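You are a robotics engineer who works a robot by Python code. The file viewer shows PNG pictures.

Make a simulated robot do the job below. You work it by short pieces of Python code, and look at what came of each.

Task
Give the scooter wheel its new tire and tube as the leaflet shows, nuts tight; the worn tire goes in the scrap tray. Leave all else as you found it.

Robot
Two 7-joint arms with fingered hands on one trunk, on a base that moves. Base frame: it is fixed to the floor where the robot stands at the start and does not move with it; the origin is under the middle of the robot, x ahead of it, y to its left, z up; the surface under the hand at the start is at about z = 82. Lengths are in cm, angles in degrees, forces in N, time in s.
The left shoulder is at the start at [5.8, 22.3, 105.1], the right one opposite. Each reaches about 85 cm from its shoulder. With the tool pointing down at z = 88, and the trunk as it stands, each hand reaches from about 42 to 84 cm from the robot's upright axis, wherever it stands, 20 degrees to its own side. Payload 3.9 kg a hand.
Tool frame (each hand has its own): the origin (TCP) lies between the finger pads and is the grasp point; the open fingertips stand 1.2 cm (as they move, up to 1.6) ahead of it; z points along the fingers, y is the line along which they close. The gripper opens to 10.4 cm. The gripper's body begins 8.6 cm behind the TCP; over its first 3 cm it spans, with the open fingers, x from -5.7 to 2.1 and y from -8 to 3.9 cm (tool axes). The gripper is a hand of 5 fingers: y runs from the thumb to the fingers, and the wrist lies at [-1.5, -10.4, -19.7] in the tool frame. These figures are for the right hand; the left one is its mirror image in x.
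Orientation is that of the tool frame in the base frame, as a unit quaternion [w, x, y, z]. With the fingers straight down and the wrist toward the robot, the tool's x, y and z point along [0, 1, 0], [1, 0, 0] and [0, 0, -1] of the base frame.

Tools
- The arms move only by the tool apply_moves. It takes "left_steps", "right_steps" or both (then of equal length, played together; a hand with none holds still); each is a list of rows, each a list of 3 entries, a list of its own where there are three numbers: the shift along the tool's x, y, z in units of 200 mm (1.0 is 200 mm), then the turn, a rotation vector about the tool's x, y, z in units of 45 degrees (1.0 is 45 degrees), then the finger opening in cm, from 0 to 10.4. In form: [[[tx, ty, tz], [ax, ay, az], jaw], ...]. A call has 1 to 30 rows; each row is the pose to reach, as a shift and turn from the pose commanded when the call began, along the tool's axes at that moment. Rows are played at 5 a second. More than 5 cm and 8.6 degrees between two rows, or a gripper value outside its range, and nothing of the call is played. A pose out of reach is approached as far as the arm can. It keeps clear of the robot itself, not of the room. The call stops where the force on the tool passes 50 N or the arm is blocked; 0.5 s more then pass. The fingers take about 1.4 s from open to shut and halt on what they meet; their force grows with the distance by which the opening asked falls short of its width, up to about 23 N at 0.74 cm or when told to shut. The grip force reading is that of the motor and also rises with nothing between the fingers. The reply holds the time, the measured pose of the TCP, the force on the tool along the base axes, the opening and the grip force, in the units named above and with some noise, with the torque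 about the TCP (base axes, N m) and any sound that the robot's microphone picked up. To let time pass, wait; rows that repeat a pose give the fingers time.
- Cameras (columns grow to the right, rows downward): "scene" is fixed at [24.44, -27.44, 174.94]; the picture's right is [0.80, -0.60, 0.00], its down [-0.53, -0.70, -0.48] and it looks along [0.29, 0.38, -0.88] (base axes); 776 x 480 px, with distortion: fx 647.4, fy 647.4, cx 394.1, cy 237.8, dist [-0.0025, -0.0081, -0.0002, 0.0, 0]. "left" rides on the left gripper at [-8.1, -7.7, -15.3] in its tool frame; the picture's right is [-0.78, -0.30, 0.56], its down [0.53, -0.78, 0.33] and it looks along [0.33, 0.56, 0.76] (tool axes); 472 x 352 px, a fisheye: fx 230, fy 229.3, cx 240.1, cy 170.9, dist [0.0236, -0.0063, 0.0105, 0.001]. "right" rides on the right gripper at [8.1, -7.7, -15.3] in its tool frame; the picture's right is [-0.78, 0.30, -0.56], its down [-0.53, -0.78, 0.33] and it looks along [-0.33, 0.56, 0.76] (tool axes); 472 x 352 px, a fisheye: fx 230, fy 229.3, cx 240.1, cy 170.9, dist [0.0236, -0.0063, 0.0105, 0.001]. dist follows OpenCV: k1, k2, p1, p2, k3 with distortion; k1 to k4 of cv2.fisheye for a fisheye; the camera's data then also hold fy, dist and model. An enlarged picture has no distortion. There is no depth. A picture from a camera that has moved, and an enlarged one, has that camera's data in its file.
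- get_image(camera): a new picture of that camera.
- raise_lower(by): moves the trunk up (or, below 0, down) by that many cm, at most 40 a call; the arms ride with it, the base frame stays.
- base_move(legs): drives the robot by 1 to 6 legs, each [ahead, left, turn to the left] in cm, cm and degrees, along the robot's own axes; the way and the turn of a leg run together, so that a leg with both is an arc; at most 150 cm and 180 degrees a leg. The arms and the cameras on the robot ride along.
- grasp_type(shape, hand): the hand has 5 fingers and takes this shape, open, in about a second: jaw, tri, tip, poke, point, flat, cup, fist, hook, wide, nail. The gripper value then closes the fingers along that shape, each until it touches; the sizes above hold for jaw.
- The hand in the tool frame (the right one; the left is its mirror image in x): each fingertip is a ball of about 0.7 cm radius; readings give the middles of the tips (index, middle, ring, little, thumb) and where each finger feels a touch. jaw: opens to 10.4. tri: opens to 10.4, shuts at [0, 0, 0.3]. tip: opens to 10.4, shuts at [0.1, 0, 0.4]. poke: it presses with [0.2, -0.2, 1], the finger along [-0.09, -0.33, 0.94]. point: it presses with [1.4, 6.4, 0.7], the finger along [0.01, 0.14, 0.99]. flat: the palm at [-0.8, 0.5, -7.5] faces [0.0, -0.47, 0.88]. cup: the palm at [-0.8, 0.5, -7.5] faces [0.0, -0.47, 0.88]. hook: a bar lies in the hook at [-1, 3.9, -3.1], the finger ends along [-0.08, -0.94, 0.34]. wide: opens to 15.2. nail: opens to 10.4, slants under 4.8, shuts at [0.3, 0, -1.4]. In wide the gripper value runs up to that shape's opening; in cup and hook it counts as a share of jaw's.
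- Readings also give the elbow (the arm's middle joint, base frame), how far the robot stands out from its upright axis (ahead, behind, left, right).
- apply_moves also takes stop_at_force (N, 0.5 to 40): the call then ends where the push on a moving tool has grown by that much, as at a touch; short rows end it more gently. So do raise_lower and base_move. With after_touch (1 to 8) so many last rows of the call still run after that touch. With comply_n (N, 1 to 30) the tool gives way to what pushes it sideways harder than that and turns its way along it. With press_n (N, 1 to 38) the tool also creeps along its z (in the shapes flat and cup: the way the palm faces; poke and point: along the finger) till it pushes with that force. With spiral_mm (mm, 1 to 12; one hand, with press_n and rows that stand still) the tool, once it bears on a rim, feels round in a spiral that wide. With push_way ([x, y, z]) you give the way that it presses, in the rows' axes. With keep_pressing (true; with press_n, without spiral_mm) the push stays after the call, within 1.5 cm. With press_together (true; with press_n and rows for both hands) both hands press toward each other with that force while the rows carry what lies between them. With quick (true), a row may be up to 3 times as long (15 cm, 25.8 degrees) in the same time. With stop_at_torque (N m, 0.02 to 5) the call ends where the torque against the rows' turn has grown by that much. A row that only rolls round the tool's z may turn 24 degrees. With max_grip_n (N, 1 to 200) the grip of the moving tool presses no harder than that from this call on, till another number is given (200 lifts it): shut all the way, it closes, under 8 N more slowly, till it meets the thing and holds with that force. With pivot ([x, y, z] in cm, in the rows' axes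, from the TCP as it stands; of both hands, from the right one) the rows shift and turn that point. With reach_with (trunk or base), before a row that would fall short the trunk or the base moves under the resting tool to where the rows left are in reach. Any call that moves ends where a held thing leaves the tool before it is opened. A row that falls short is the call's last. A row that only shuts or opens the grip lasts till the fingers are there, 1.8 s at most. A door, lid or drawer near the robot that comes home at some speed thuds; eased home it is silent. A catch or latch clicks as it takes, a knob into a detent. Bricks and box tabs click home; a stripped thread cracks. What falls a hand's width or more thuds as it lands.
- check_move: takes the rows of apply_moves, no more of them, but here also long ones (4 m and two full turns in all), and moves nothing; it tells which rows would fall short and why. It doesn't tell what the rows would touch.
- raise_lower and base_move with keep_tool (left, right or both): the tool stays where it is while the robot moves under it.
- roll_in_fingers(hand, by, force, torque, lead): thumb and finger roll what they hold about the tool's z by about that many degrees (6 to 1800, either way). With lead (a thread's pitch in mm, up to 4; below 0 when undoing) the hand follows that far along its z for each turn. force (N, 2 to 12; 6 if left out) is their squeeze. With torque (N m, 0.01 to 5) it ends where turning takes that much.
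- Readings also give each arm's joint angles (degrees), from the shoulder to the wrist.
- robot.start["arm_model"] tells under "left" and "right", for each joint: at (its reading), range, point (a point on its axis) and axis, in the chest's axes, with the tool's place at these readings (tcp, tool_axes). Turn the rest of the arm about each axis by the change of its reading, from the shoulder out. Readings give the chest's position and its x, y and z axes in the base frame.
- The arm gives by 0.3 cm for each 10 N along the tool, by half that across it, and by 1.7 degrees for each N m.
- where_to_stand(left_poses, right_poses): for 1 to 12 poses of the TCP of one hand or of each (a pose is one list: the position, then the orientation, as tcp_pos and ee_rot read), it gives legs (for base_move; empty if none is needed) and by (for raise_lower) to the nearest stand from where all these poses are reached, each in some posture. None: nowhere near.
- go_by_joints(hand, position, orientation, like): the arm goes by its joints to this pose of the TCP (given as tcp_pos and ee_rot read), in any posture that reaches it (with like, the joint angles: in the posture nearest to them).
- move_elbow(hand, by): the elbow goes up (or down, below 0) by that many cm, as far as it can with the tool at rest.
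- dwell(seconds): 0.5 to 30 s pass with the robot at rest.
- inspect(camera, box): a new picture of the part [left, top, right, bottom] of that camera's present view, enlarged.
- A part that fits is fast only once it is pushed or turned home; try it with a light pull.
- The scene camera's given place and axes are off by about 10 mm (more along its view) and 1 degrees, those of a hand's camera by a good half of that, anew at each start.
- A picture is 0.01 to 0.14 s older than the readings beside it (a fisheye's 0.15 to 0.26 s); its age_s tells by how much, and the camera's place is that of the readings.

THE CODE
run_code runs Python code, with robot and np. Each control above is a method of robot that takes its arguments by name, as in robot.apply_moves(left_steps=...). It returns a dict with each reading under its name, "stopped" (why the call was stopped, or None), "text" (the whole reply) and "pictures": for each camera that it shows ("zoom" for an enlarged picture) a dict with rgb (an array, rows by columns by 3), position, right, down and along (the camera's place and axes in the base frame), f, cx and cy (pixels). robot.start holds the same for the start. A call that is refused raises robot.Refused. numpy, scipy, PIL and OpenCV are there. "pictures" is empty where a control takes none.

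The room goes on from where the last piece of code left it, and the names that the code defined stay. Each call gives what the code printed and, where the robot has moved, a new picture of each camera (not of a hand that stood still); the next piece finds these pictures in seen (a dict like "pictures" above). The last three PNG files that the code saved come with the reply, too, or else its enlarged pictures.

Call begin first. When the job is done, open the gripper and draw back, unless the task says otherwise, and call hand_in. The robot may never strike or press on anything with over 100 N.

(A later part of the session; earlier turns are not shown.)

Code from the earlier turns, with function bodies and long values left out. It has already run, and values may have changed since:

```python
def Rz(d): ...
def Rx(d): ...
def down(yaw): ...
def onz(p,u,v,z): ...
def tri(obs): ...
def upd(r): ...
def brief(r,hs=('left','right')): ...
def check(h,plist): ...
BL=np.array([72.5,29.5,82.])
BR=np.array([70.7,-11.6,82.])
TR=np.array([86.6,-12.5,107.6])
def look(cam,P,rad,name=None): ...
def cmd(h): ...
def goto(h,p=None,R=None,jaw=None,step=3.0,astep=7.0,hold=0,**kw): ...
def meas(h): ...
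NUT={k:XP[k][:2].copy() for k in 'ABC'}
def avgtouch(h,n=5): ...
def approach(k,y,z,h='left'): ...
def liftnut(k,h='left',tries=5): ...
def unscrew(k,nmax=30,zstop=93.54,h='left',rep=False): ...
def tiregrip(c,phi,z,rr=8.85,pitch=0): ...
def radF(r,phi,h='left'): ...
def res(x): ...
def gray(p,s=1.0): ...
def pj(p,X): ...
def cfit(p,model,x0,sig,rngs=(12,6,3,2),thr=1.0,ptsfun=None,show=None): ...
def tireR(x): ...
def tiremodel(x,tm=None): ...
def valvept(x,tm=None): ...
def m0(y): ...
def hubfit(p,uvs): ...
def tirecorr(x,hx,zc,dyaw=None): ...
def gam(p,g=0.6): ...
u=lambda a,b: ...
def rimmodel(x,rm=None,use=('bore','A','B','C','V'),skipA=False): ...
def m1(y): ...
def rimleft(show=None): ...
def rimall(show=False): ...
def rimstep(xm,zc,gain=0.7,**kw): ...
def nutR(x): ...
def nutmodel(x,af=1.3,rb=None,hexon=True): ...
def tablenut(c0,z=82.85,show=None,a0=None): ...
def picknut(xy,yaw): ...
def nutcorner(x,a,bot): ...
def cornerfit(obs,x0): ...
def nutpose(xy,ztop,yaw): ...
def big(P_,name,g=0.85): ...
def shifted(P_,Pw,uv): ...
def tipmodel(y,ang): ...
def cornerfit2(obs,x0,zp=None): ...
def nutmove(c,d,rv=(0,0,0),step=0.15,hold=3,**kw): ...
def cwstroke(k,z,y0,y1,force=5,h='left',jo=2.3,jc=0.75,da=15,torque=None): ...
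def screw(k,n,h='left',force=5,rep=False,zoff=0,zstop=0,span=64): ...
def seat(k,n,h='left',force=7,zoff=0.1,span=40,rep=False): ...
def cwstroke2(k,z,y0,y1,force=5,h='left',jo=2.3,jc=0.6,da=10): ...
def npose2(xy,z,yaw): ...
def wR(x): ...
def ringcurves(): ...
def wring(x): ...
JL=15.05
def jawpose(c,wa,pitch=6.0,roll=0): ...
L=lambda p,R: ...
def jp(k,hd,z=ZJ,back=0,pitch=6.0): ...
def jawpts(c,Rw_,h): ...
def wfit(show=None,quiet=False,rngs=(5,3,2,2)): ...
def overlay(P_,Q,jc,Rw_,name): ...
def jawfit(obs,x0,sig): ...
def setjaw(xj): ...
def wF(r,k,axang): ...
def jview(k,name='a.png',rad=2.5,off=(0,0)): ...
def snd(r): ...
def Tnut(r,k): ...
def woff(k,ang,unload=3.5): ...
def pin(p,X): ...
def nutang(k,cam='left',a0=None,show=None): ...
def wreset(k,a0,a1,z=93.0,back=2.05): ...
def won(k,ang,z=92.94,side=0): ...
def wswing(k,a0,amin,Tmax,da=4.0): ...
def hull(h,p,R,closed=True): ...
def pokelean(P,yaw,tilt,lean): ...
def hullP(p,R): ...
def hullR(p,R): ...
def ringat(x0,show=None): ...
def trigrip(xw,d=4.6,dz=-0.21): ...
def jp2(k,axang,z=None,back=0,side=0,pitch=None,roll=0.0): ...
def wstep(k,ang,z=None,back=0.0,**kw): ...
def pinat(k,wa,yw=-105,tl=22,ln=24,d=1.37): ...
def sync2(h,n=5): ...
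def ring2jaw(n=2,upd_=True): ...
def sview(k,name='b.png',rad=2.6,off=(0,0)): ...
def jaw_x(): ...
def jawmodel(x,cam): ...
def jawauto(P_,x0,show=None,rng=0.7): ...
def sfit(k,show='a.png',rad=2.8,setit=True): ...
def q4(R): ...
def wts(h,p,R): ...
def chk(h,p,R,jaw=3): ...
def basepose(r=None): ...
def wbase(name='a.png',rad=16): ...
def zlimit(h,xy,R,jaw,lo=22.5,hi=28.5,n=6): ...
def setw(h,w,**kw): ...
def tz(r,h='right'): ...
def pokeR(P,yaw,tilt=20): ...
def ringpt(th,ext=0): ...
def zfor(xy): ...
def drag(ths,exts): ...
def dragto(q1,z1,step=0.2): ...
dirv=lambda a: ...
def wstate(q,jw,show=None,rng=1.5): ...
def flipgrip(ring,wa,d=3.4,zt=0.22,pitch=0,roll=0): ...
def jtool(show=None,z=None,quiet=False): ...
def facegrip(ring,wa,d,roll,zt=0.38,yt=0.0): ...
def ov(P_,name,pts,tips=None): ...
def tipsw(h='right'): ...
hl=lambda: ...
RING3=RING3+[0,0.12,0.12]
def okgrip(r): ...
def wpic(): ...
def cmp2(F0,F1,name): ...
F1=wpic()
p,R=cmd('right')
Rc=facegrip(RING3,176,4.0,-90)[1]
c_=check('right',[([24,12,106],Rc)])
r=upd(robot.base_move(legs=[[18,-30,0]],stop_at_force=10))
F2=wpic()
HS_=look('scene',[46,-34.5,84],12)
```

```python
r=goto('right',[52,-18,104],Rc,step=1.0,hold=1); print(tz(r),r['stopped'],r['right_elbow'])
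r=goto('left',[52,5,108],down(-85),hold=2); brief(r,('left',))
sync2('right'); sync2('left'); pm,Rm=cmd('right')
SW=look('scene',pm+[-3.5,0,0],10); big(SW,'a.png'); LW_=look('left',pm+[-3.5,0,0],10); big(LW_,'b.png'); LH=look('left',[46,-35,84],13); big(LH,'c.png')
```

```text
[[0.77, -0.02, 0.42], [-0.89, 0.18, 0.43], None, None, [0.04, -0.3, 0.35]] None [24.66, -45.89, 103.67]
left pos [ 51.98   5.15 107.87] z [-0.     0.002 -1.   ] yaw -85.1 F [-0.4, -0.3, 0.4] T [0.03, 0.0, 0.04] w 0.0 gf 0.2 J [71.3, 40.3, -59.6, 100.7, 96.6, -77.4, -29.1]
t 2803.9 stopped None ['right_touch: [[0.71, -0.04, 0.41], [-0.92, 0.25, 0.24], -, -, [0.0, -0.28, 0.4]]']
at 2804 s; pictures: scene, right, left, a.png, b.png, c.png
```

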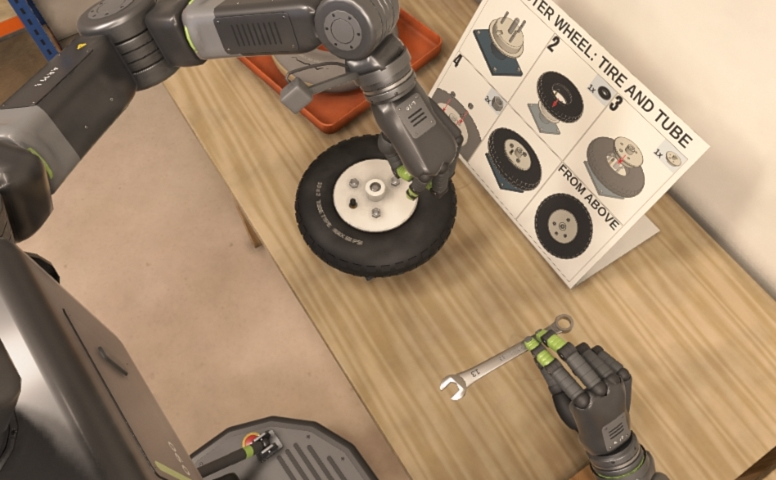

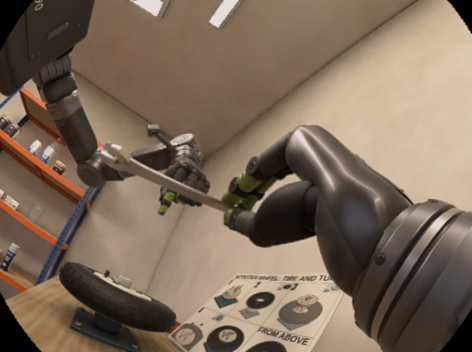

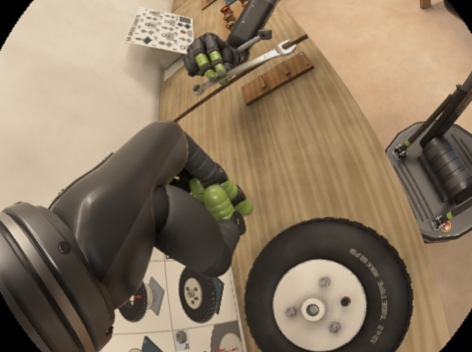

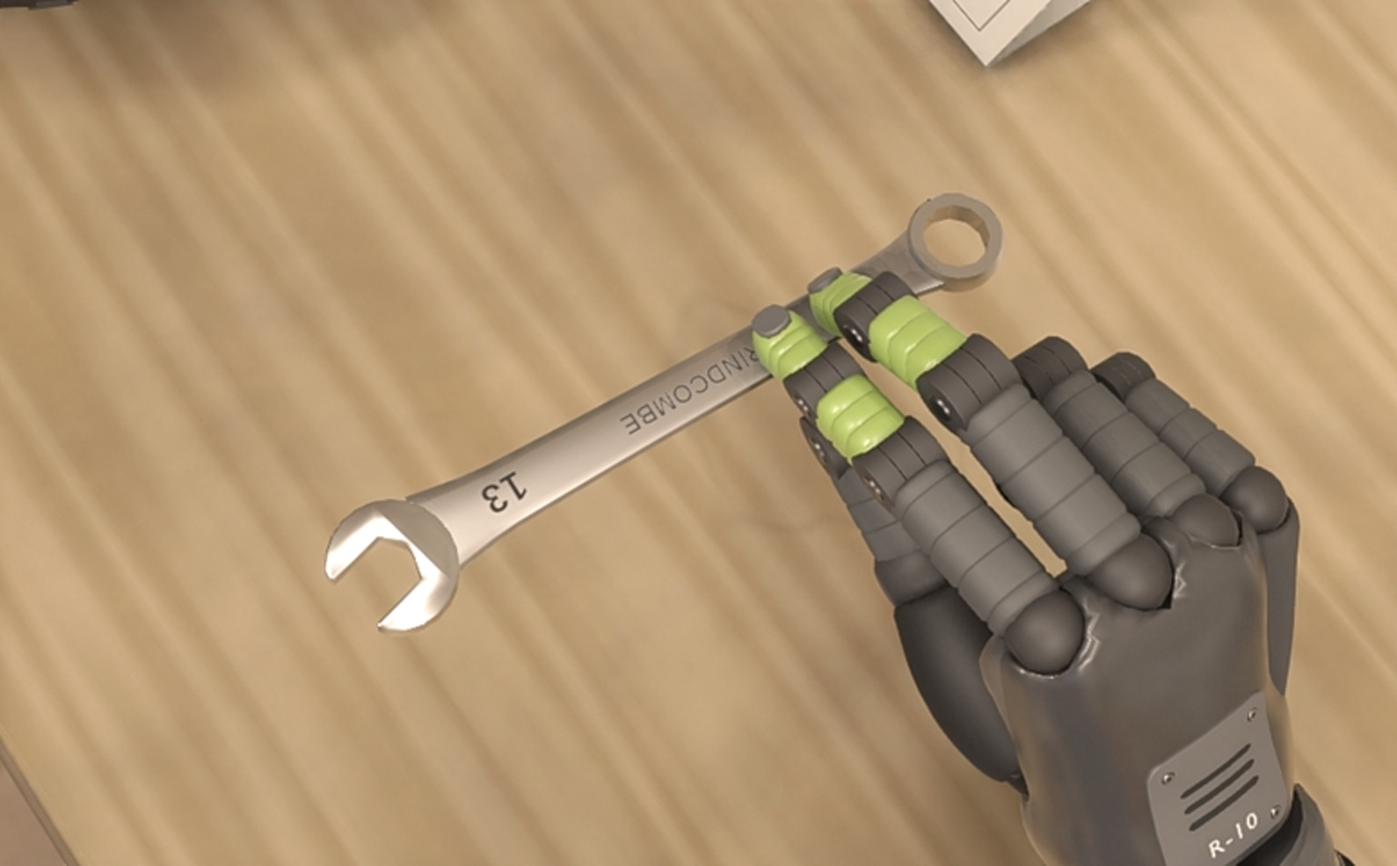

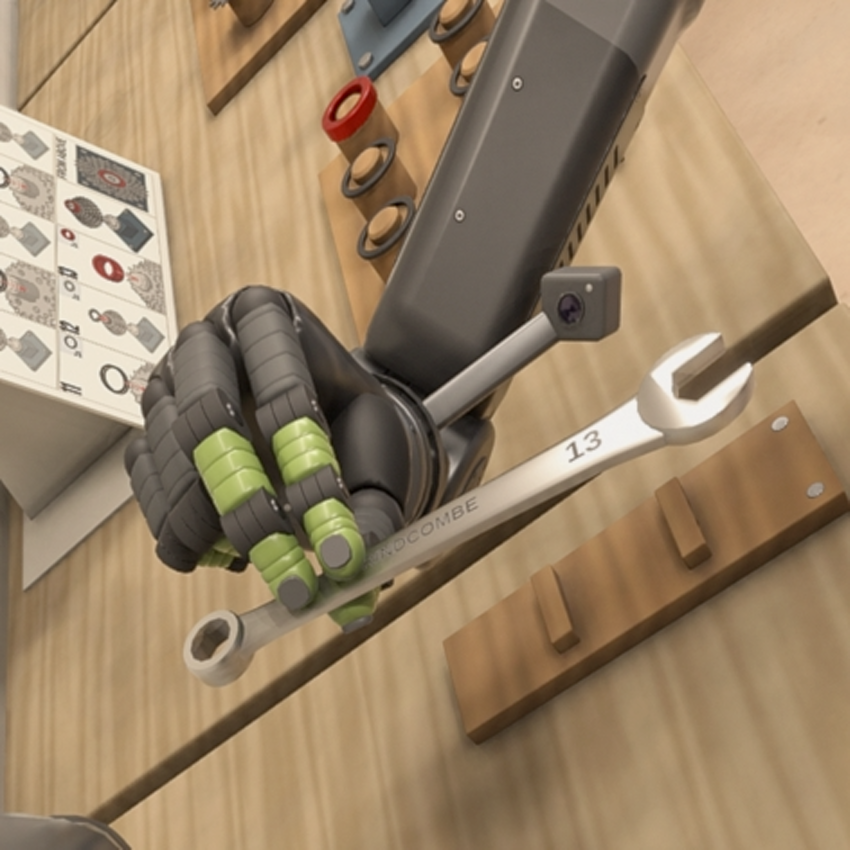

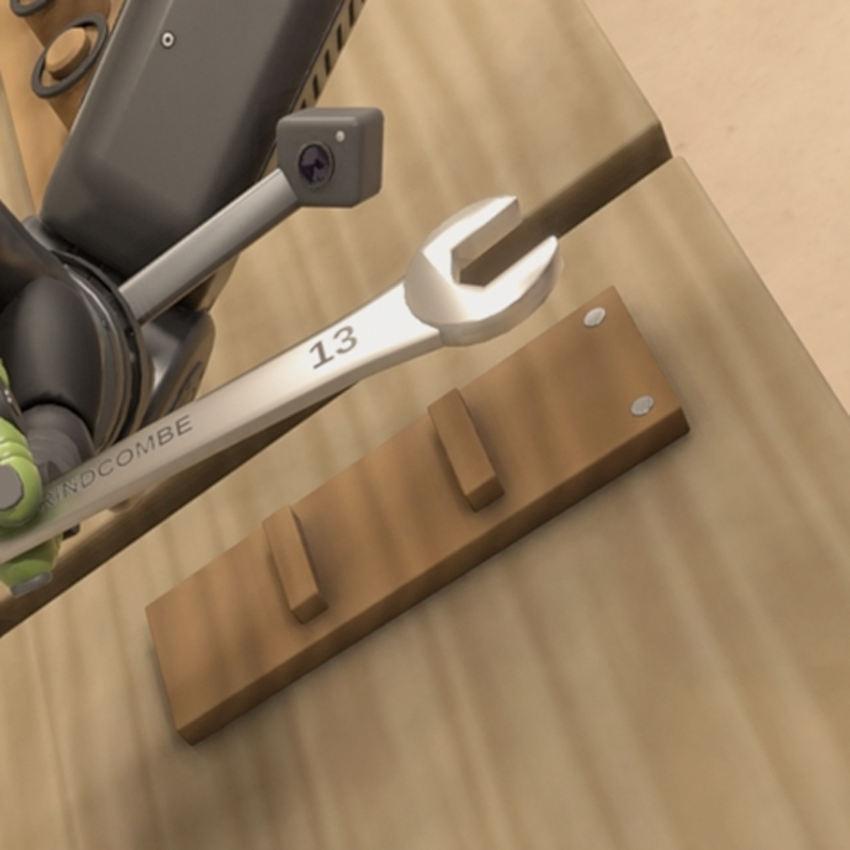

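```python
pts_={}
for nm,a,b in (('ring',(955,236),(212,640)),('13',(503,490),(585,445)),('tipL',(332,578),(752,365)),('tipR',(378,630),(722,334)),('E',(631,424),(471,504))):
    X_,e_=tri([(SW,*u(*a)),(LW_,*u(*b))]); pts_[nm]=Rm.T@(X_-pm); print(nm,X_,e_,'tool',pts_[nm].round(2))
for nm,q_ in (('b1far',(443,398)),('b1near',(484,490)),('b2far',(276,516)),('b2near',(306,603))): print(nm,onz(LH,*u(*q_),84.25))
for nm,q_ in (('c1',(613,286)),('c2',(682,408)),('c3',(180,724)),('c4',(146,609))): print(nm,onz(LH,*u(*q_),83.3))
print('table corner',onz(LH,*u(678,157),82),'next',onz(LH,*u(660,123),82), 'pegs',onz(LW_,*u(385,227),86),onz(LW_,*u(350,108),86))
```

```text
ring [ 56.229 -18.273 104.584] [0.06, 0.06] tool [-4.16  0.65  0.09]
13 [ 44.456 -16.252 103.198] [0.01, 0.01] tool [ 7.72 -0.79  1.22]
tipL [ 40.229 -15.349 102.644] [0.03, 0.03] tool [12.   -1.36  1.81]
tipR [ 40.328 -16.899 102.759] [0.03, 0.03] tool [11.79 -1.24  0.27]
E [ 47.698 -16.913 103.519] [0.04, 0.04] tool [ 4.44 -0.45  0.8 ]
b1far [ 43.06  -36.794  84.25 ]
b1near [ 43.423 -31.659  84.25 ]
b2far [ 50.082 -37.217  84.25 ]
b2near [ 50.404 -32.353  84.25 ]
c1 [ 36.593 -37.245  83.3  ]
c2 [ 37.083 -30.353  83.3  ]
c3 [ 56.733 -32.133  83.3  ]
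c4 [ 56.419 -38.736  83.3  ]
table corner [ 32.334 -42.347  82.   ] next [ 32.073 -44.536  82.   ] pegs [ 49.584 -71.642  86.   ] [ 48.307 -88.419  86.   ]
at 2804 s; pictures: none, as the robot has not moved
```

```python
ex=np.array([11.85,-1.19,1.13+0.35]); ex/=np.linalg.norm(ex); ez=np.array([0,1,0.075]); ez-=ex*(ez@ex); ez/=np.linalg.norm(ez); RIH=np.c_[ex,np.cross(ez,ex),ez]
CIH=np.array([0,-0.21,0.48])   # handle centre, 4.15 from the ring
Rw_=Rz(175.5)@Rx(58); Rp=Rw_@RIH.T
cw=np.r_[np.array([52.0,-34.92])+4.15*dirv(175.5)+0.4*dirv(85.5),84.92]
pp=cw-Rp@CIH; print(pp,Rp.round(2),'wrist',pp+Rp@[-1.5,-10.4,-19.7],'cam',pp+Rp@[8.1,-7.7,-15.3])
Rmid=Rz(175.5)@Rx(25)@RIH.T
path=[(np.array([50,-30,103]),Rc),(pp+[0,0,11],Rmid),(pp+[0,0,2],Rp),(pp,Rp)]
for p_,R_ in path: print('wrist z',(p_+R_@[-1.5,-10.4,-19.7]).round(1))
c_=check('right',path)
```

```text
[ 47.965 -34.32   85.424] [[-0.98  0.16 -0.08]
 [ 0.08  0.79  0.6 ]
 [ 0.16  0.59 -0.79]] wrist [ 49.257 -54.596  94.681] cam [ 39.914 -48.996  94.3  ]
wrist z [ 50.1 -49.8  92.6]
wrist z [ 49.1 -56.4  93.2]
wrist z [ 49.3 -54.6  96.7]
wrist z [ 49.3 -54.6  94.7]
every row is in reach
right fingertips at the last pose, as now bent (base frame): [[47.3, -33.7, 85.6], [48.9, -33.6, 85.5], [50.9, -38.8, 90.1], [52.1, -39.3, 90.2], [47.9, -34.8, 84.8]]
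at 2804 s; pictures: scene
```

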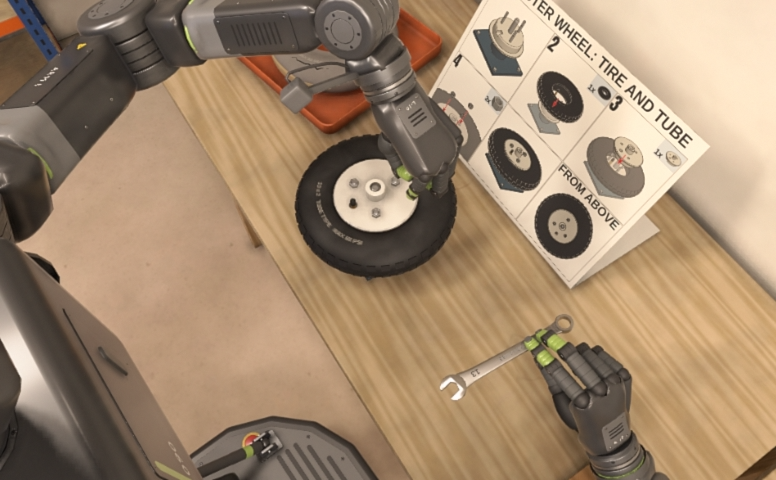

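```python
r=goto('right',*path[0],step=1.2,hold=2); sync2('right'); print(tz(r),r['right_elbow'])
r=goto('left',[54,-6,98],down(-85),hold=1); sync2('left')
r=goto('right',*path[1],step=1.3,astep=4); print(tz(r),r['stopped'],r['right_elbow'])
r=goto('right',*path[2],step=1.3,astep=4,hold=1); print(tz(r),r['stopped'],r['right_elbow']); sync2('right')
r=goto('right',pp+[0,0,0.1],Rp,step=0.4,hold=1,stop_at_force=2); print(tz(r),r['stopped'],r['right_wrist_force'],meas('right')[0])
LH=look('left',[45,-34.5,84.7],10); big(LH,'b.png'); F2=wpic(); cmp2(F1,F2,'a.png')
```

```text
[[0.82, 0.04, 0.42], [-0.91, 0.18, 0.26], None, None, [-0.02, -0.33, 0.38]] [22.8, -49.18, 106.07]
[[0.84, 0.04, 0.43], [-0.88, 0.18, 0.35], None, None, [-0.03, -0.29, 0.42]] None [23.06, -51.1, 108.25]
[[0.81, 0.0, 0.39], [-0.93, 0.16, 0.31], None, None, [0.01, -0.27, 0.35]] None [22.32, -52.95, 110.79]
[[0.78, 0.0, 0.46], [-0.89, 0.21, 0.28], None, None, [0.04, -0.29, 0.24]] None [-0.8, 0.1, -0.9] [ 47.946 -34.409  85.642]
at 2815 s; pictures: scene, right, left, b.png, a.png
```

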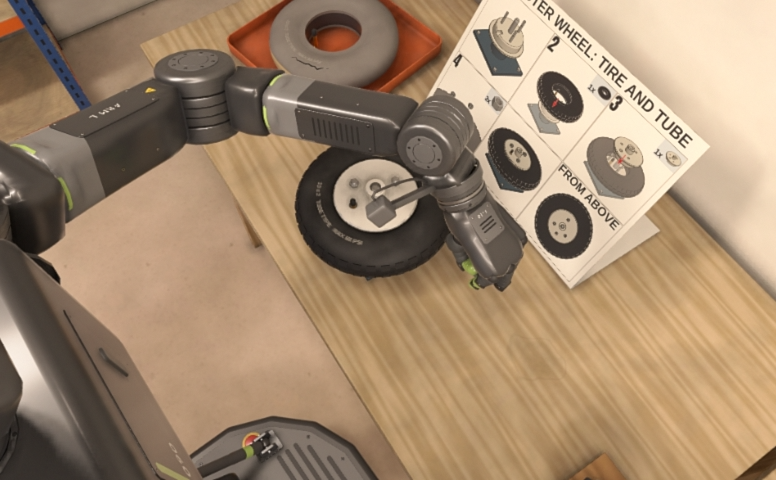

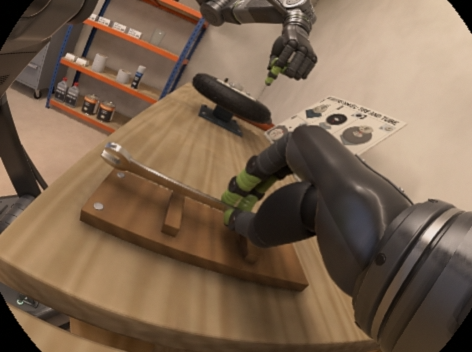

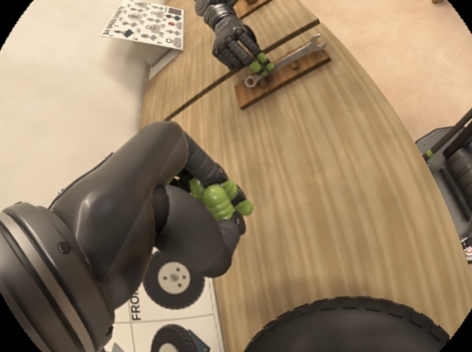

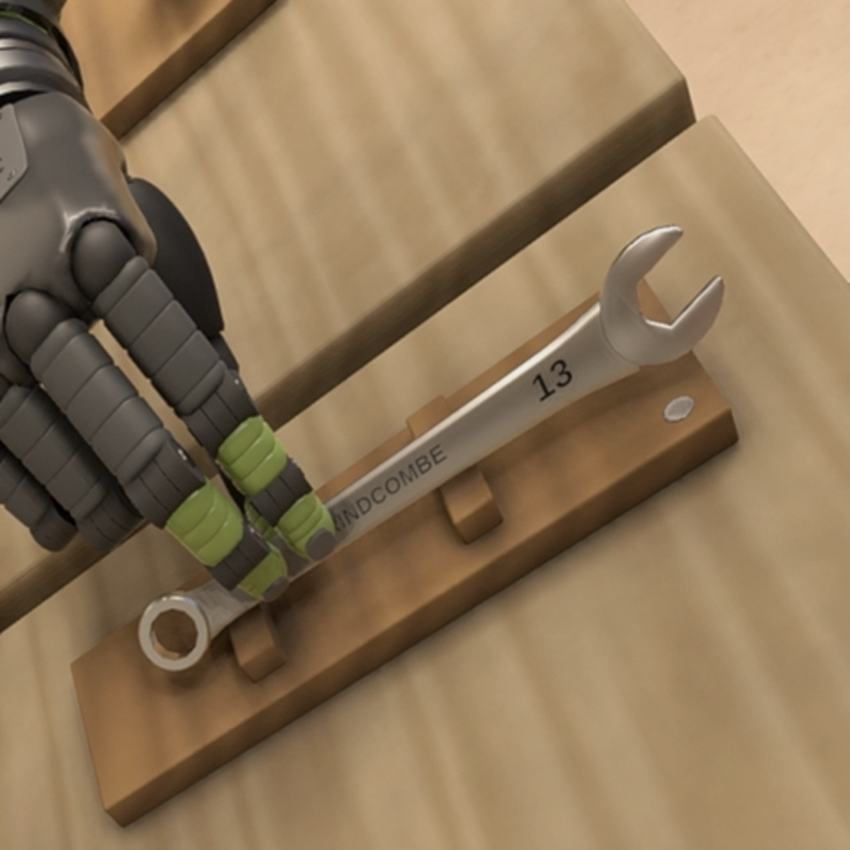

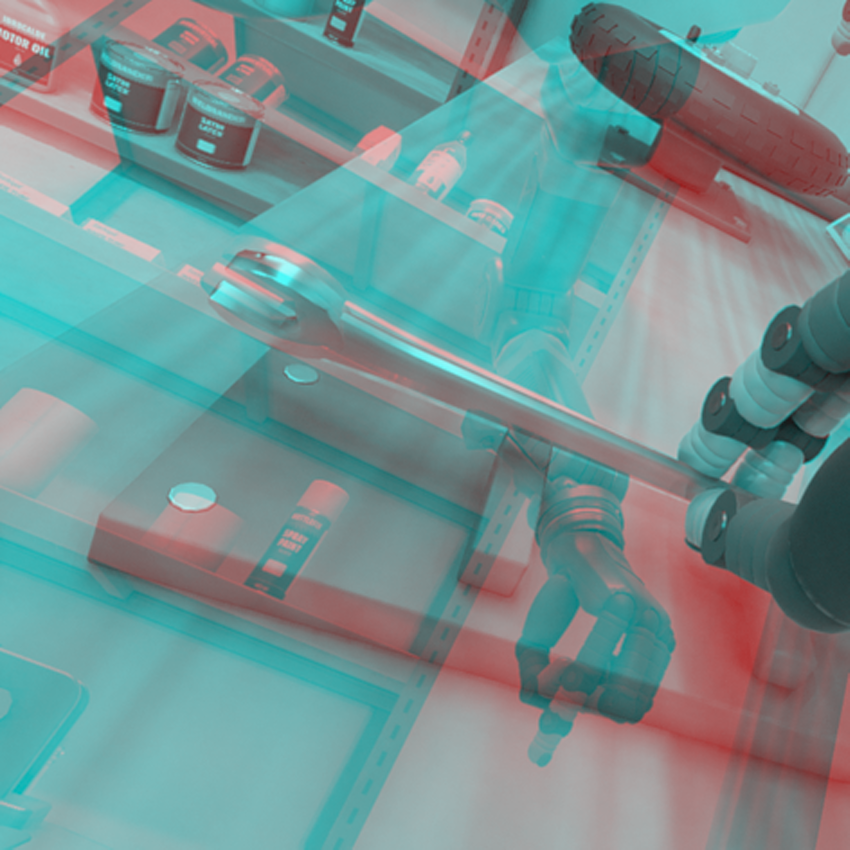

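```python
r=goto('right',pp+[0,0.1,-0.25],Rp,step=0.12,hold=1,stop_at_force=2.5); print(tz(r),r['stopped'],r['right_wrist_force'])
p,R=cmd('right')
for w_,dy,dz in ((0.5,0,0.05),(1.2,-0.1,0.2),(2.0,-0.25,0.45),(3.2,-0.45,0.8)):
    r=goto('right',p+[0,dy,dz],R,jaw=w_,hold=1); print(w_,tz(r),r['right_wrist_force'],snd(r))
r=goto('right',p+[0,-0.6,3],R,step=0.4,hold=0); r=goto('right',p+[0,-1,9],down(86),step=1.5,hold=2); sync2('right')
LH=look('left',[45,-34.5,84.7],10); big(LH,'b.png'); RH_=look('right',[45,-34.5,84.5],10); big(RH_,'a.png')
```

```text
[[0.72, 0.0, 0.45], [-0.97, 0.19, 0.21], None, None, [0.04, -0.25, 0.39]] None [-0.4, -0.2, 0.6]
0.5 [None, None, None, None, [0.07, -0.38, 0.24]] [0.5, 0.0, 0.2] []
1.2 None [0.1, 0.6, 0.0] []
2.0 None [-0.7, 0.8, 0.1] []
3.2 None [-0.1, -0.1, -0.3] []
at 2823 s; pictures: scene, right, b.png, a.png
```

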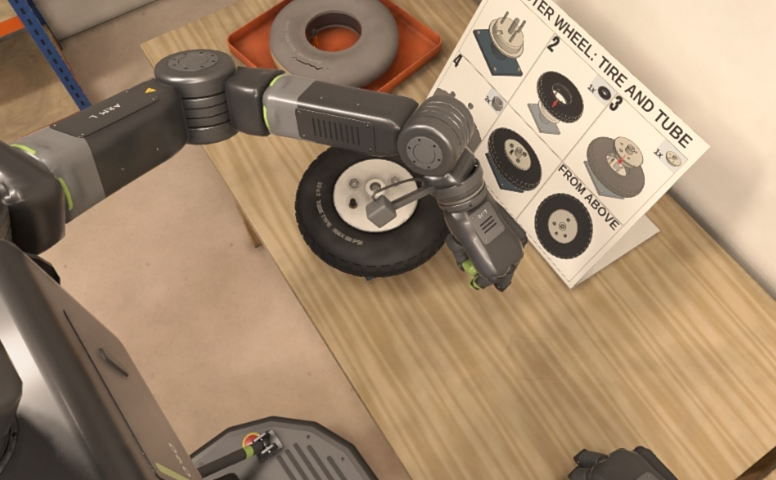

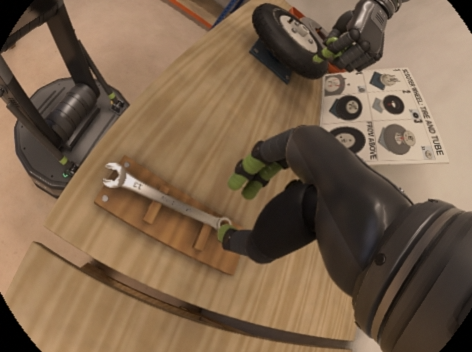

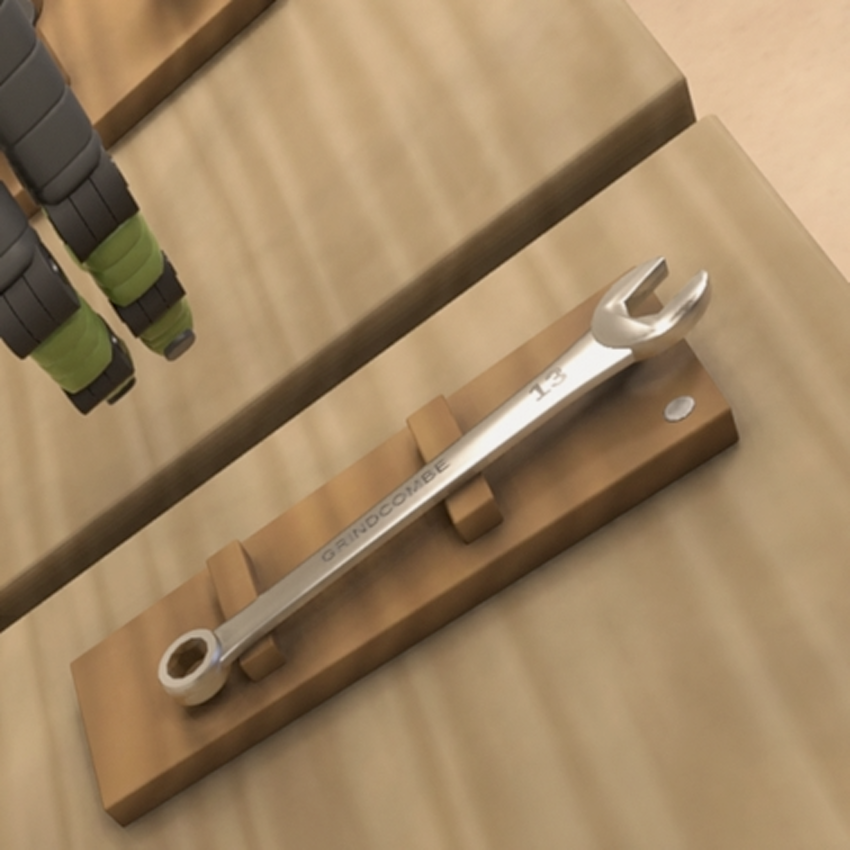

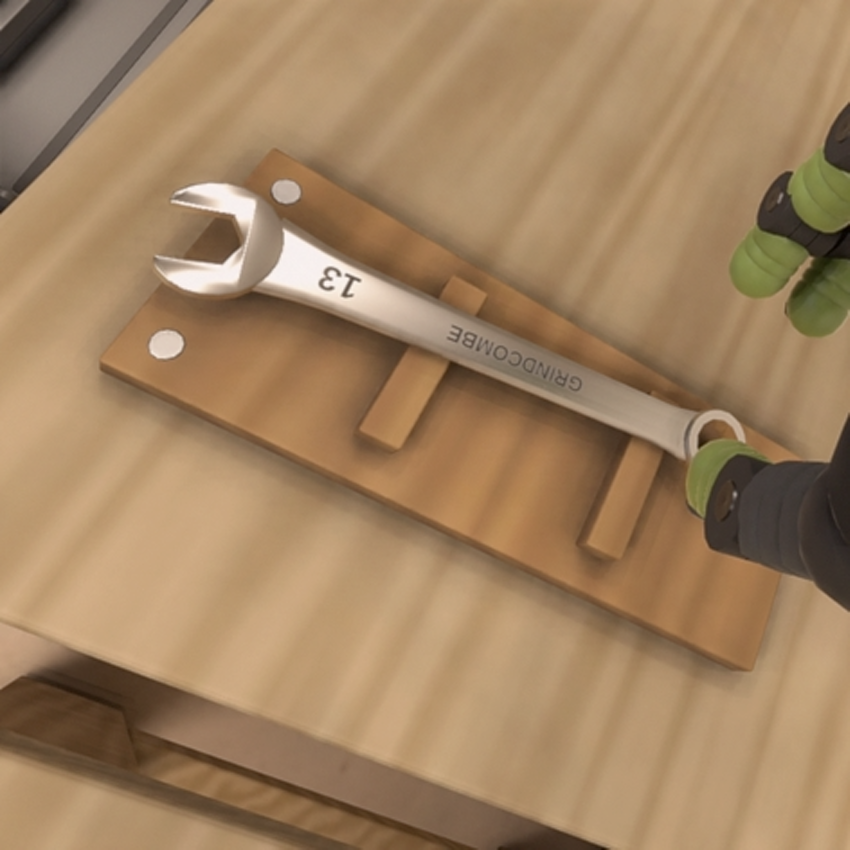

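```python
def flipjaw(k,AX,z=92.78,back=0,d=4.0):
    wa=AX-15; j=np.r_[NUT[k][:2]-back*dirv(AX),z]
    return flipgrip(j-np.r_[JL*dirv(wa),0],wa,d,zt=0.3)
def P7(p,R): return list(map(float,p))+[float(a) for a in q4(R)]
hold_=flipgrip([52,-34,84.45],178,4.0,zt=0.3); hold2=flipgrip([41.4,-34.3,84.45],-4.5,4.0,zt=0.3)
sets={'holder+A(45..-22)':[hold_]+[flipjaw('A',a,back=b) for a,b in ((-120,2),(-150,0),(-187,2))],
      'holder+A(-15..-80)':[hold_]+[flipjaw('A',a,back=b) for a,b in ((-180,2),(-210,0),(-245,2))],
      'A':[flipjaw('A',a,back=b) for a,b in ((-120,2),(-150,0),(-187,2))],
      'A2':[flipjaw('A',a,back=b) for a,b in ((-160,2),(-190,0),(-230,2))],
      'B+holder2':[hold2]+[flipjaw('B',a,back=b) for a,b in ((114,2),(80,0),(45,2))]}
for nm,ps_ in sets.items():
    print(nm,robot.where_to_stand(right_poses=[P7(*a) for a in ps_])['text'].replace('\n',' | '))
print(basepose())
for nm,a,b in (('G',(575,385),(329,555)),('13',(338,282),(547,385)),('tipL',(172,199),(707,271)),('tipR',(154,258),(665,258))):
    print(nm,tri([(RH_,*u(*a)),(LH,*u(*b))]),onz(RH_,*u(*a),84.67))
```

```text
holder+A(45..-22) legs: [[15.0, 15.0, 0.0], [0.0, 0.0, 15.0]] | by: -20.0
holder+A(-15..-80) legs: [[15.0, 15.0, 0.0]] | by: 0.0
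A legs: [[15.0, 15.0, 0.0], [0.0, 0.0, 15.0]] | by: -20.0
A2 legs: [[15.0, 7.5, 0.0], [0.0, 0.0, 15.0]] | by: 0.0
B+holder2 legs: [] | by: 0.0
[ 7.86 -4.37 -0.3 ]
G (array([ 47.106, -33.862,  84.602]), [0.03, 0.03]) [ 47.12  -33.888  84.67 ]
13 (array([ 40.066, -34.041,  84.591]), [0.02, 0.02]) [ 40.043 -34.065  84.67 ]
tipL (array([ 35.689, -33.871,  84.551]), [0.04, 0.04]) [ 35.742 -33.92   84.67 ]
tipR (array([ 36.133, -35.379,  84.497]), [0.02, 0.02]) [ 36.173 -35.432  84.67 ]
at 2823 s; pictures: scene
```

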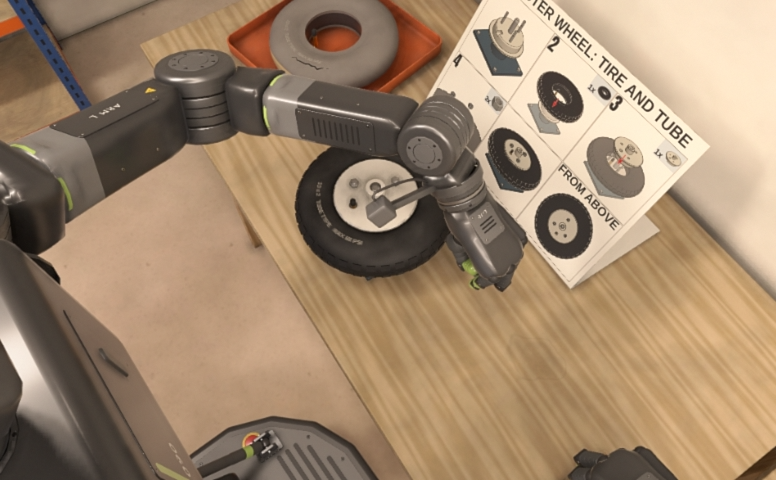

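```python
b_=basepose()
def chk_at(base,p,R,dz=0):
    Rr=Rz(b_[2]-base[2]); q_=np.r_[b_[:2],0]+Rr@(np.array(p)-np.r_[base[:2],0])-[0,0,dz]
    return chk('right',q_,Rr@R,0)[:14]
tg=[('hold',hold_),('A-180b',flipjaw('A',-180,back=2)),('A-200',flipjaw('A',-200)),('A-260b',flipjaw('A',-260,back=2)),('B114b',flipjaw('B',114,back=2)),('B45b',flipjaw('B',45,back=2)),('B10',flipjaw('B',10))]
for base in ((12,5,0),(14,12,0),(14,18,0),(14,24,0)):
    print(base,[(nm,chk_at(np.array(base,float),*t_)) for nm,t_ in tg])
```

```text
(12, 5, 0) [('hold', 'OK'), ('A-180b', 'OK'), ('A-200', 'T-5.0'), ('A-260b', 'P'), ('B114b', 'P'), ('B45b', 'P'), ('B10', 'P')]
(14, 12, 0) [('hold', 'OK'), ('A-180b', 'OK'), ('A-200', 'OK'), ('A-260b', 'P'), ('B114b', 'P'), ('B45b', 'T-5.0'), ('B10', 'OK')]
(14, 18, 0) [('hold', 'OK'), ('A-180b', 'OK'), ('A-200', 'OK'), ('A-260b', 'P'), ('B114b', 'P'), ('B45b', 'T-10.0'), ('B10', 'OK')]
(14, 24, 0) [('hold', 'OK'), ('A-180b', 'OK'), ('A-200', 'OK'), ('A-260b', 'P'), ('B114b', 'OK'), ('B45b', 'T-35.0'), ('B10', 'OK')]
at 2823 s; pictures: scene
```

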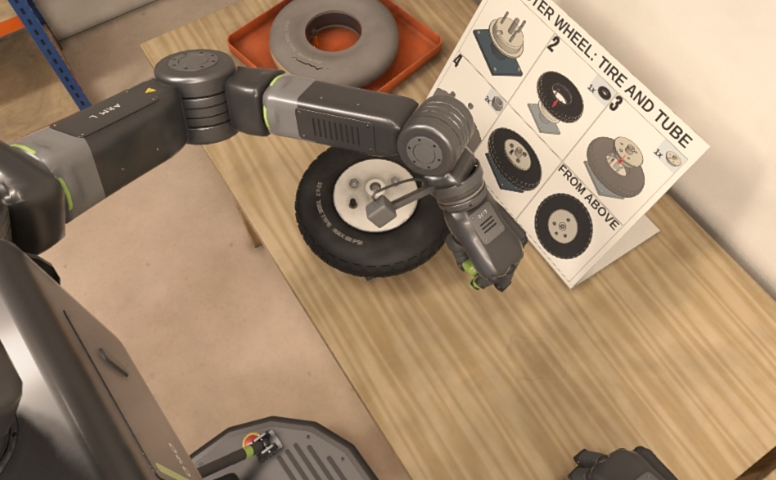

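```python
r=goto('left',[44,16,106],down(-70),hold=0)
r=goto('right',[44,-40,101],down(86),hold=1)
r=upd(robot.base_move(legs=[[6.0,26.4,0.3]],stop_at_force=10)); print(basepose(),r['stopped']); sync2('right'); sync2('left'); brief(r)
b_=basepose()
pathA=[(hold_[0]+[0,0,3],hold_[1]),hold_,(hold_[0]+[0,0,12],hold_[1])]+[flipjaw('A',-180,z=95,back=2),flipjaw('A',-180,back=2),flipjaw('A',-200),flipjaw('A',-230),flipjaw('A',-260),flipjaw('A',-260,back=2)]
pathB=[flipjaw('B',114,back=2),flipjaw('B',90),flipjaw('B',60),flipjaw('B',45,back=2),flipjaw('B',10)]
check('right',pathA+pathB)
```

```text
[13.96 22.31  0.6 ] None
left pos [ 49.85  42.6  106.06] z [ 0.004  0.003 -1.   ] yaw -69.5 F [0.8, 0.5, -0.7] T [0.01, 0.02, 0.01] w 0.0 gf 0.1 J [60.5, 69.0, -54.6, 123.5, 97.4, -66.7, -20.1]
right pos [ 50.16 -13.03 101.07] z [-0.002  0.    -1.   ] yaw 86.7 F [0.3, 0.7, 1.1] T [-0.02, 0.01, 0.0] w 3.21 gf 0.1 J [62.6, 80.6, -66.8, 101.3, -60.0, 73.6, 107.4]
t 2833.2 stopped None []
right hand would fall short: row 8, 9, 10, 11, 12, 13, 14 (row 8: joint 5, 7 at its end (1 is at the shoulder); short by 4.3 cm and 23.0 degrees; another posture of the arm reaches the last pose; with reach_with the robot looks for a place from which the rows are in reach)
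right fingertips at the last pose, as now bent (base frame): [[41.3, 11.1, 92.8], [39.6, 11.2, 92.8], [38.2, 14.6, 98.5], [37.1, 14.9, 99.2], [40.9, 15.8, 92.7]]
at 2833 s; pictures: scene, right, left
```

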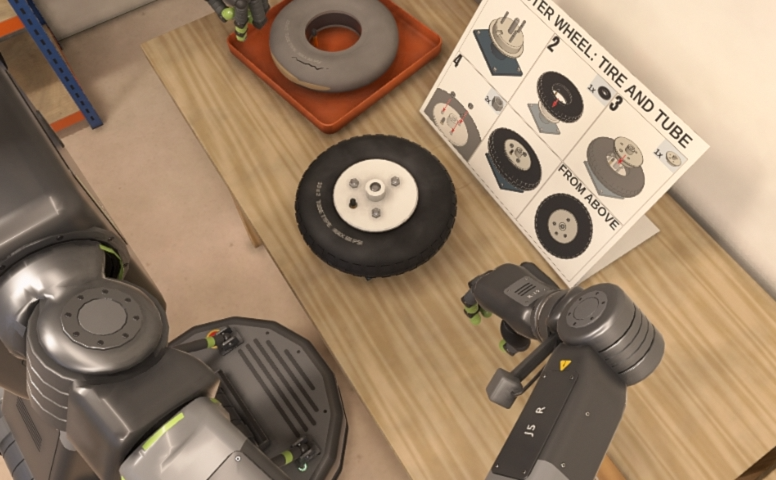

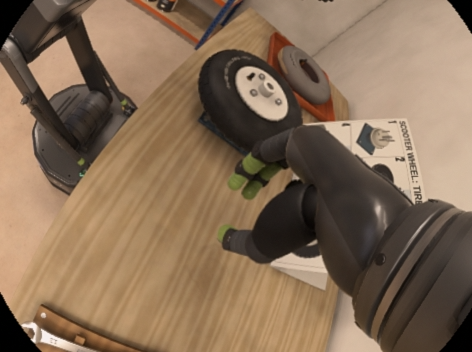

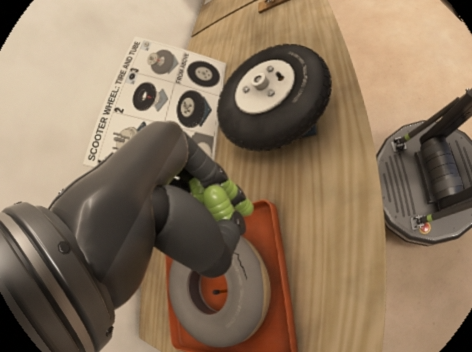

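```python
r=goto('right',[42,-26,106],down(86),hold=1); print(r['right_joint angles'])
J=r['right_joint angles']
r=upd(robot.go_by_joints(hand='right',position=[42,-26,106],orientation=[float(a) for a in q4(down(86))],like=[J[0],J[1],J[2],J[3],J[4]+180,-J[5],J[6]-180])); brief(r,('right',)); print(r['right_elbow']); sync2('right')
check('right',pathA+pathB)
```

```text
[61.0, 99.2, -64.8, 94.9, -48.8, 86.4, 88.1]
right pos [ 42.01 -25.98 105.95] z [-0.002 -0.002 -1.   ] yaw 85.8 F [0.4, -0.6, -0.1] T [-0.01, -0.02, -0.04] w 3.21 gf 0.0 J [60.0, 99.2, -63.9, 94.9, 131.3, -86.3, -91.6]
t 2840.8 stopped None []
[13.09, -32.63, 127.64]
right hand would fall short: row 13, 14 (row 13: joint 6, 7 at its end (1 is at the shoulder); short by 0.9 cm and 4.0 degrees; another posture of the arm reaches the last pose; with reach_with the robot looks for a place from which the rows are in reach)
right fingertips at the last pose, as now bent (base frame): [[41.0, 11.1, 92.9], [39.3, 11.3, 92.9], [37.9, 14.7, 98.6], [36.8, 14.9, 99.3], [40.6, 15.9, 92.8]]
at 2841 s; pictures: scene, right
```

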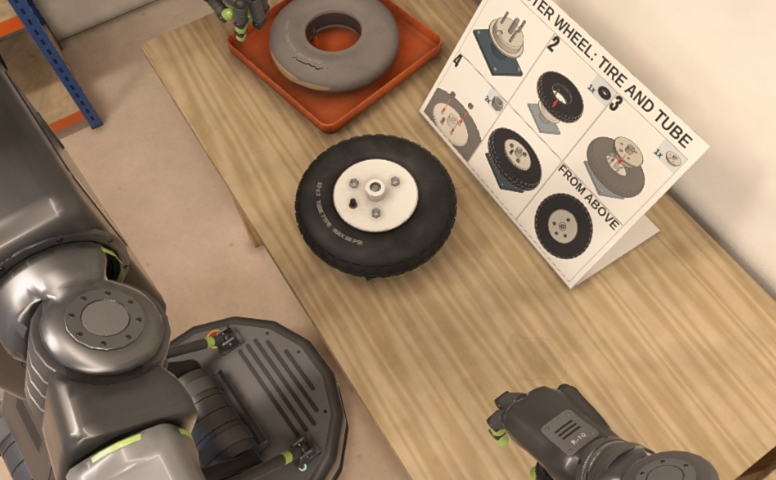

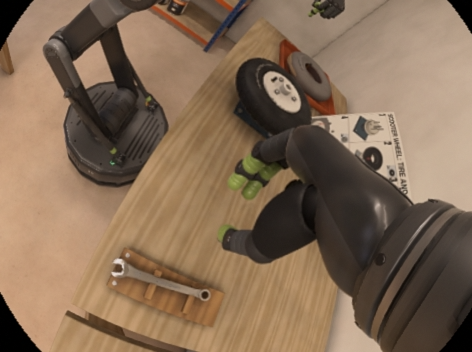

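```python
print(BL,BR,TR)
nl=np.cross(BR-BL,TR-BR); nl/=np.linalg.norm(nl); nl*=np.sign(-nl[0])
for a,b in ((-180,2.7),(-195,0),(-210,0)):
    p_,R_=flipjaw('A',a,back=b); H_=np.vstack([hullR(p_,R_),p_+R_@[-5.1,0,0.8]]); print(a,'gap to leaflet %.1f'%((H_-BL)@nl).min())
WAH=np.degrees(np.arctan2(-34.05+33.87,40.05-47.11))%360; RH3=np.r_[np.array([47.11,-33.87])-4.95*dirv(WAH),84.45]; print(WAH,RH3)
pg,Rg=flipgrip(RH3,WAH,4.1,zt=0.33)
r=goto('right',pg+[0,0,6],Rg,jaw=2.4,hold=1); sync2('right')
r=goto('right',pg+[0,0,1.8],Rg,step=1,hold=3,stop_at_force=3); sync2('right'); brief(r,('right',))
PJ=look('right',RH3+np.r_[JL*dirv(WAH),0],2.6); xj_=jawauto(PJ,np.r_[RH3[:2]+JL*dirv(WAH),84.45,0,0,WAH],'c.png')
PA=look('right',pg+[-1,0,0],4); big(PA,'a.png',0.6)
```

```text
[72.5 29.5 82. ] [ 70.7 -11.6  82. ] [ 86.6 -12.5 107.6]
-180 gap to leaflet 2.1
-195 gap to leaflet 5.6
-210 gap to leaflet 7.4
181.46048251184365 [ 52.058 -33.744  84.45 ]
right pos [ 47.94 -33.75  86.68] z [-0.013  0.05  -0.999] yaw 91.6 F [0.1, 0.6, -0.9] T [-0.02, -0.02, 0.01] w 2.56 gf 0.1 J [49.5, 68.8, -68.3, 43.7, 126.1, -91.2, -125.8]
t 2845.8 stopped None []
jaw [ 36.98 -34.38  84.45   0.     0.   181.85] change [-0.03 -0.25  0.39] e 0.72 65 100 score 222
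at 2846 s; pictures: scene, right, c.png, a.png
```

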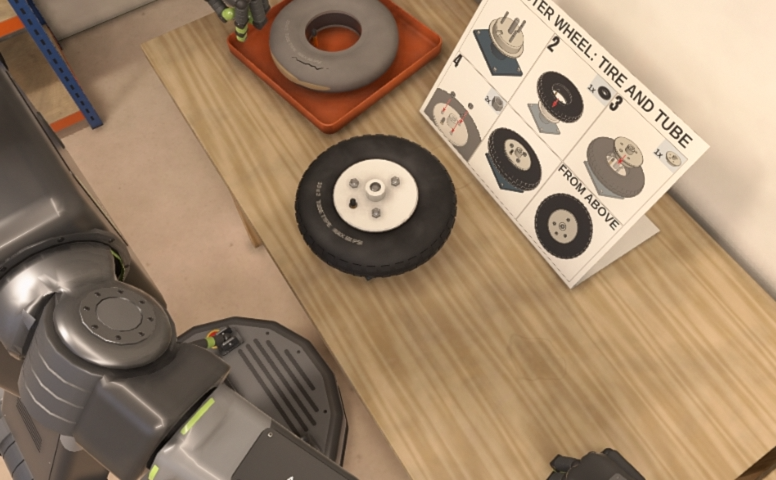

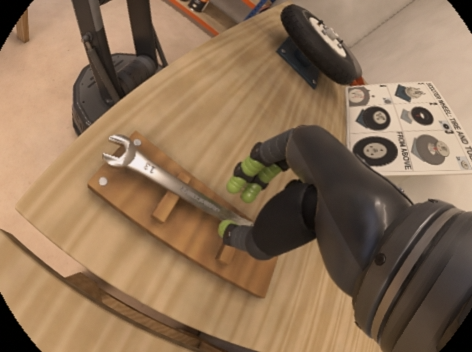

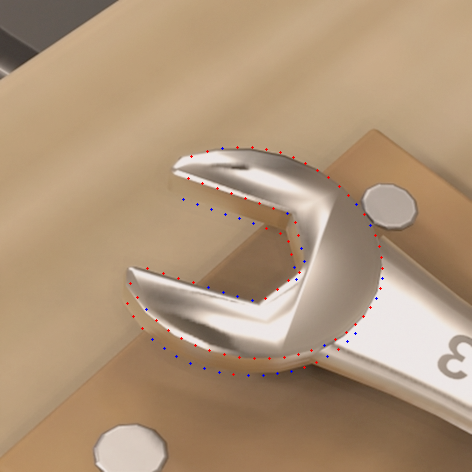

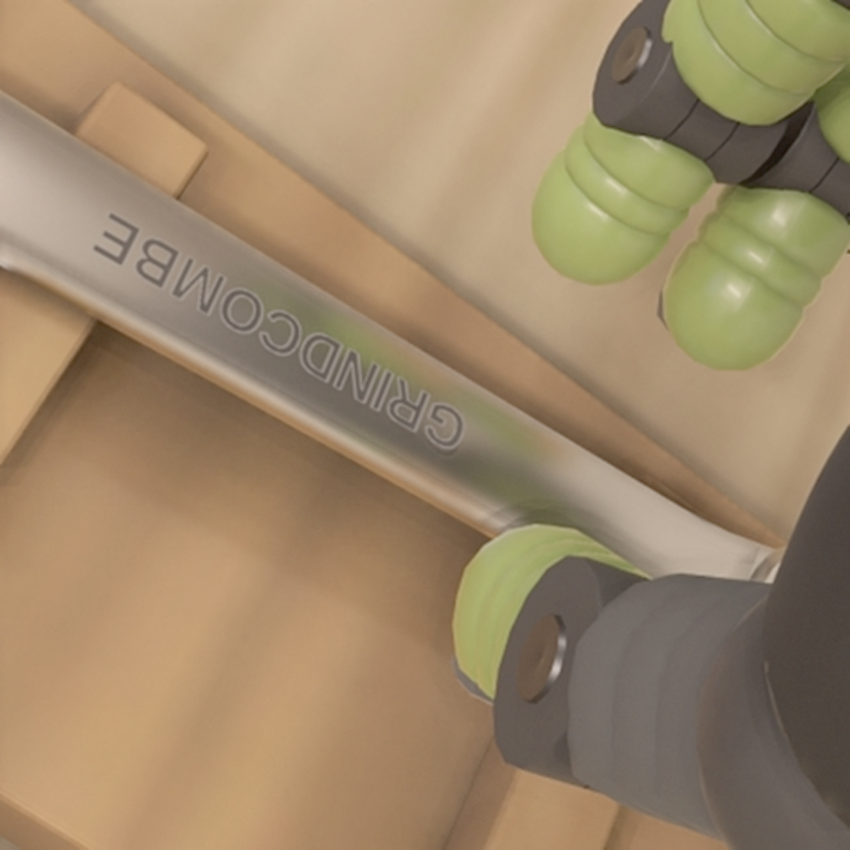

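```python
Gp=onz(PA,*u(445,426),84.66); print(Gp)
WAH=np.degrees(np.arctan2(*(xj_[:2]-Gp[:2])[::-1]))%360; RH3=np.r_[Gp[:2]-4.95*dirv(WAH),84.45]; print(WAH,RH3,np.linalg.norm(RH3[:2]-xj_[:2]))
pg,Rg=flipgrip(RH3,WAH,4.15,zt=0.33)
r=goto('right',pg+[0,0,0.9],Rg,step=0.5,hold=1)
r=goto('right',pg,Rg,step=0.2,hold=3,stop_at_force=1.5); print(r['stopped'],tz(r),np.mean([meas('right')[0] for i in range(5)],0),pg)
r=goto('right',pg,Rg,jaw=1.6,hold=1)
r=goto('right',pg,Rg,jaw=0,hold=2,max_grip_n=5); print(r['right_gripper_width'],r['right_gripper_force'],tz(r),r['right_fingertips'],r['right_mean force'])
T_=avgtouch('right',3)
PA=look('right',pg+[-1,0,0],4); big(PA,'a.png',0.6)
```

```text
[ 47.147 -33.836  84.66 ]
183.0444889156241 [ 52.09  -33.573  84.45 ] 15.12847074799193
None None [ 47.925 -33.748  84.77 ] [ 47.945 -33.71   84.784]
1.37 4.3 [[0.96, 0.78, 0.33], [-0.96, 0.65, 0.21], None, None, [-0.1, -0.51, 0.33]] [[0.75, 1.38, 0.36], [-0.9, 1.35, 0.3], [-2.55, -0.48, -6.24], [-3.72, -0.6, -6.95], [0.09, -1.19, 0.17]] [-0.57, -0.25, 0.16]
  touch [[0.86, 0.78, 0.31], [-0.9, 0.69, 0.28], None, None, [-0.01, -0.52, 0.32]] F [-0.467  0.     0.233] w 1.34
at 2852 s; pictures: scene, right, a.png
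```

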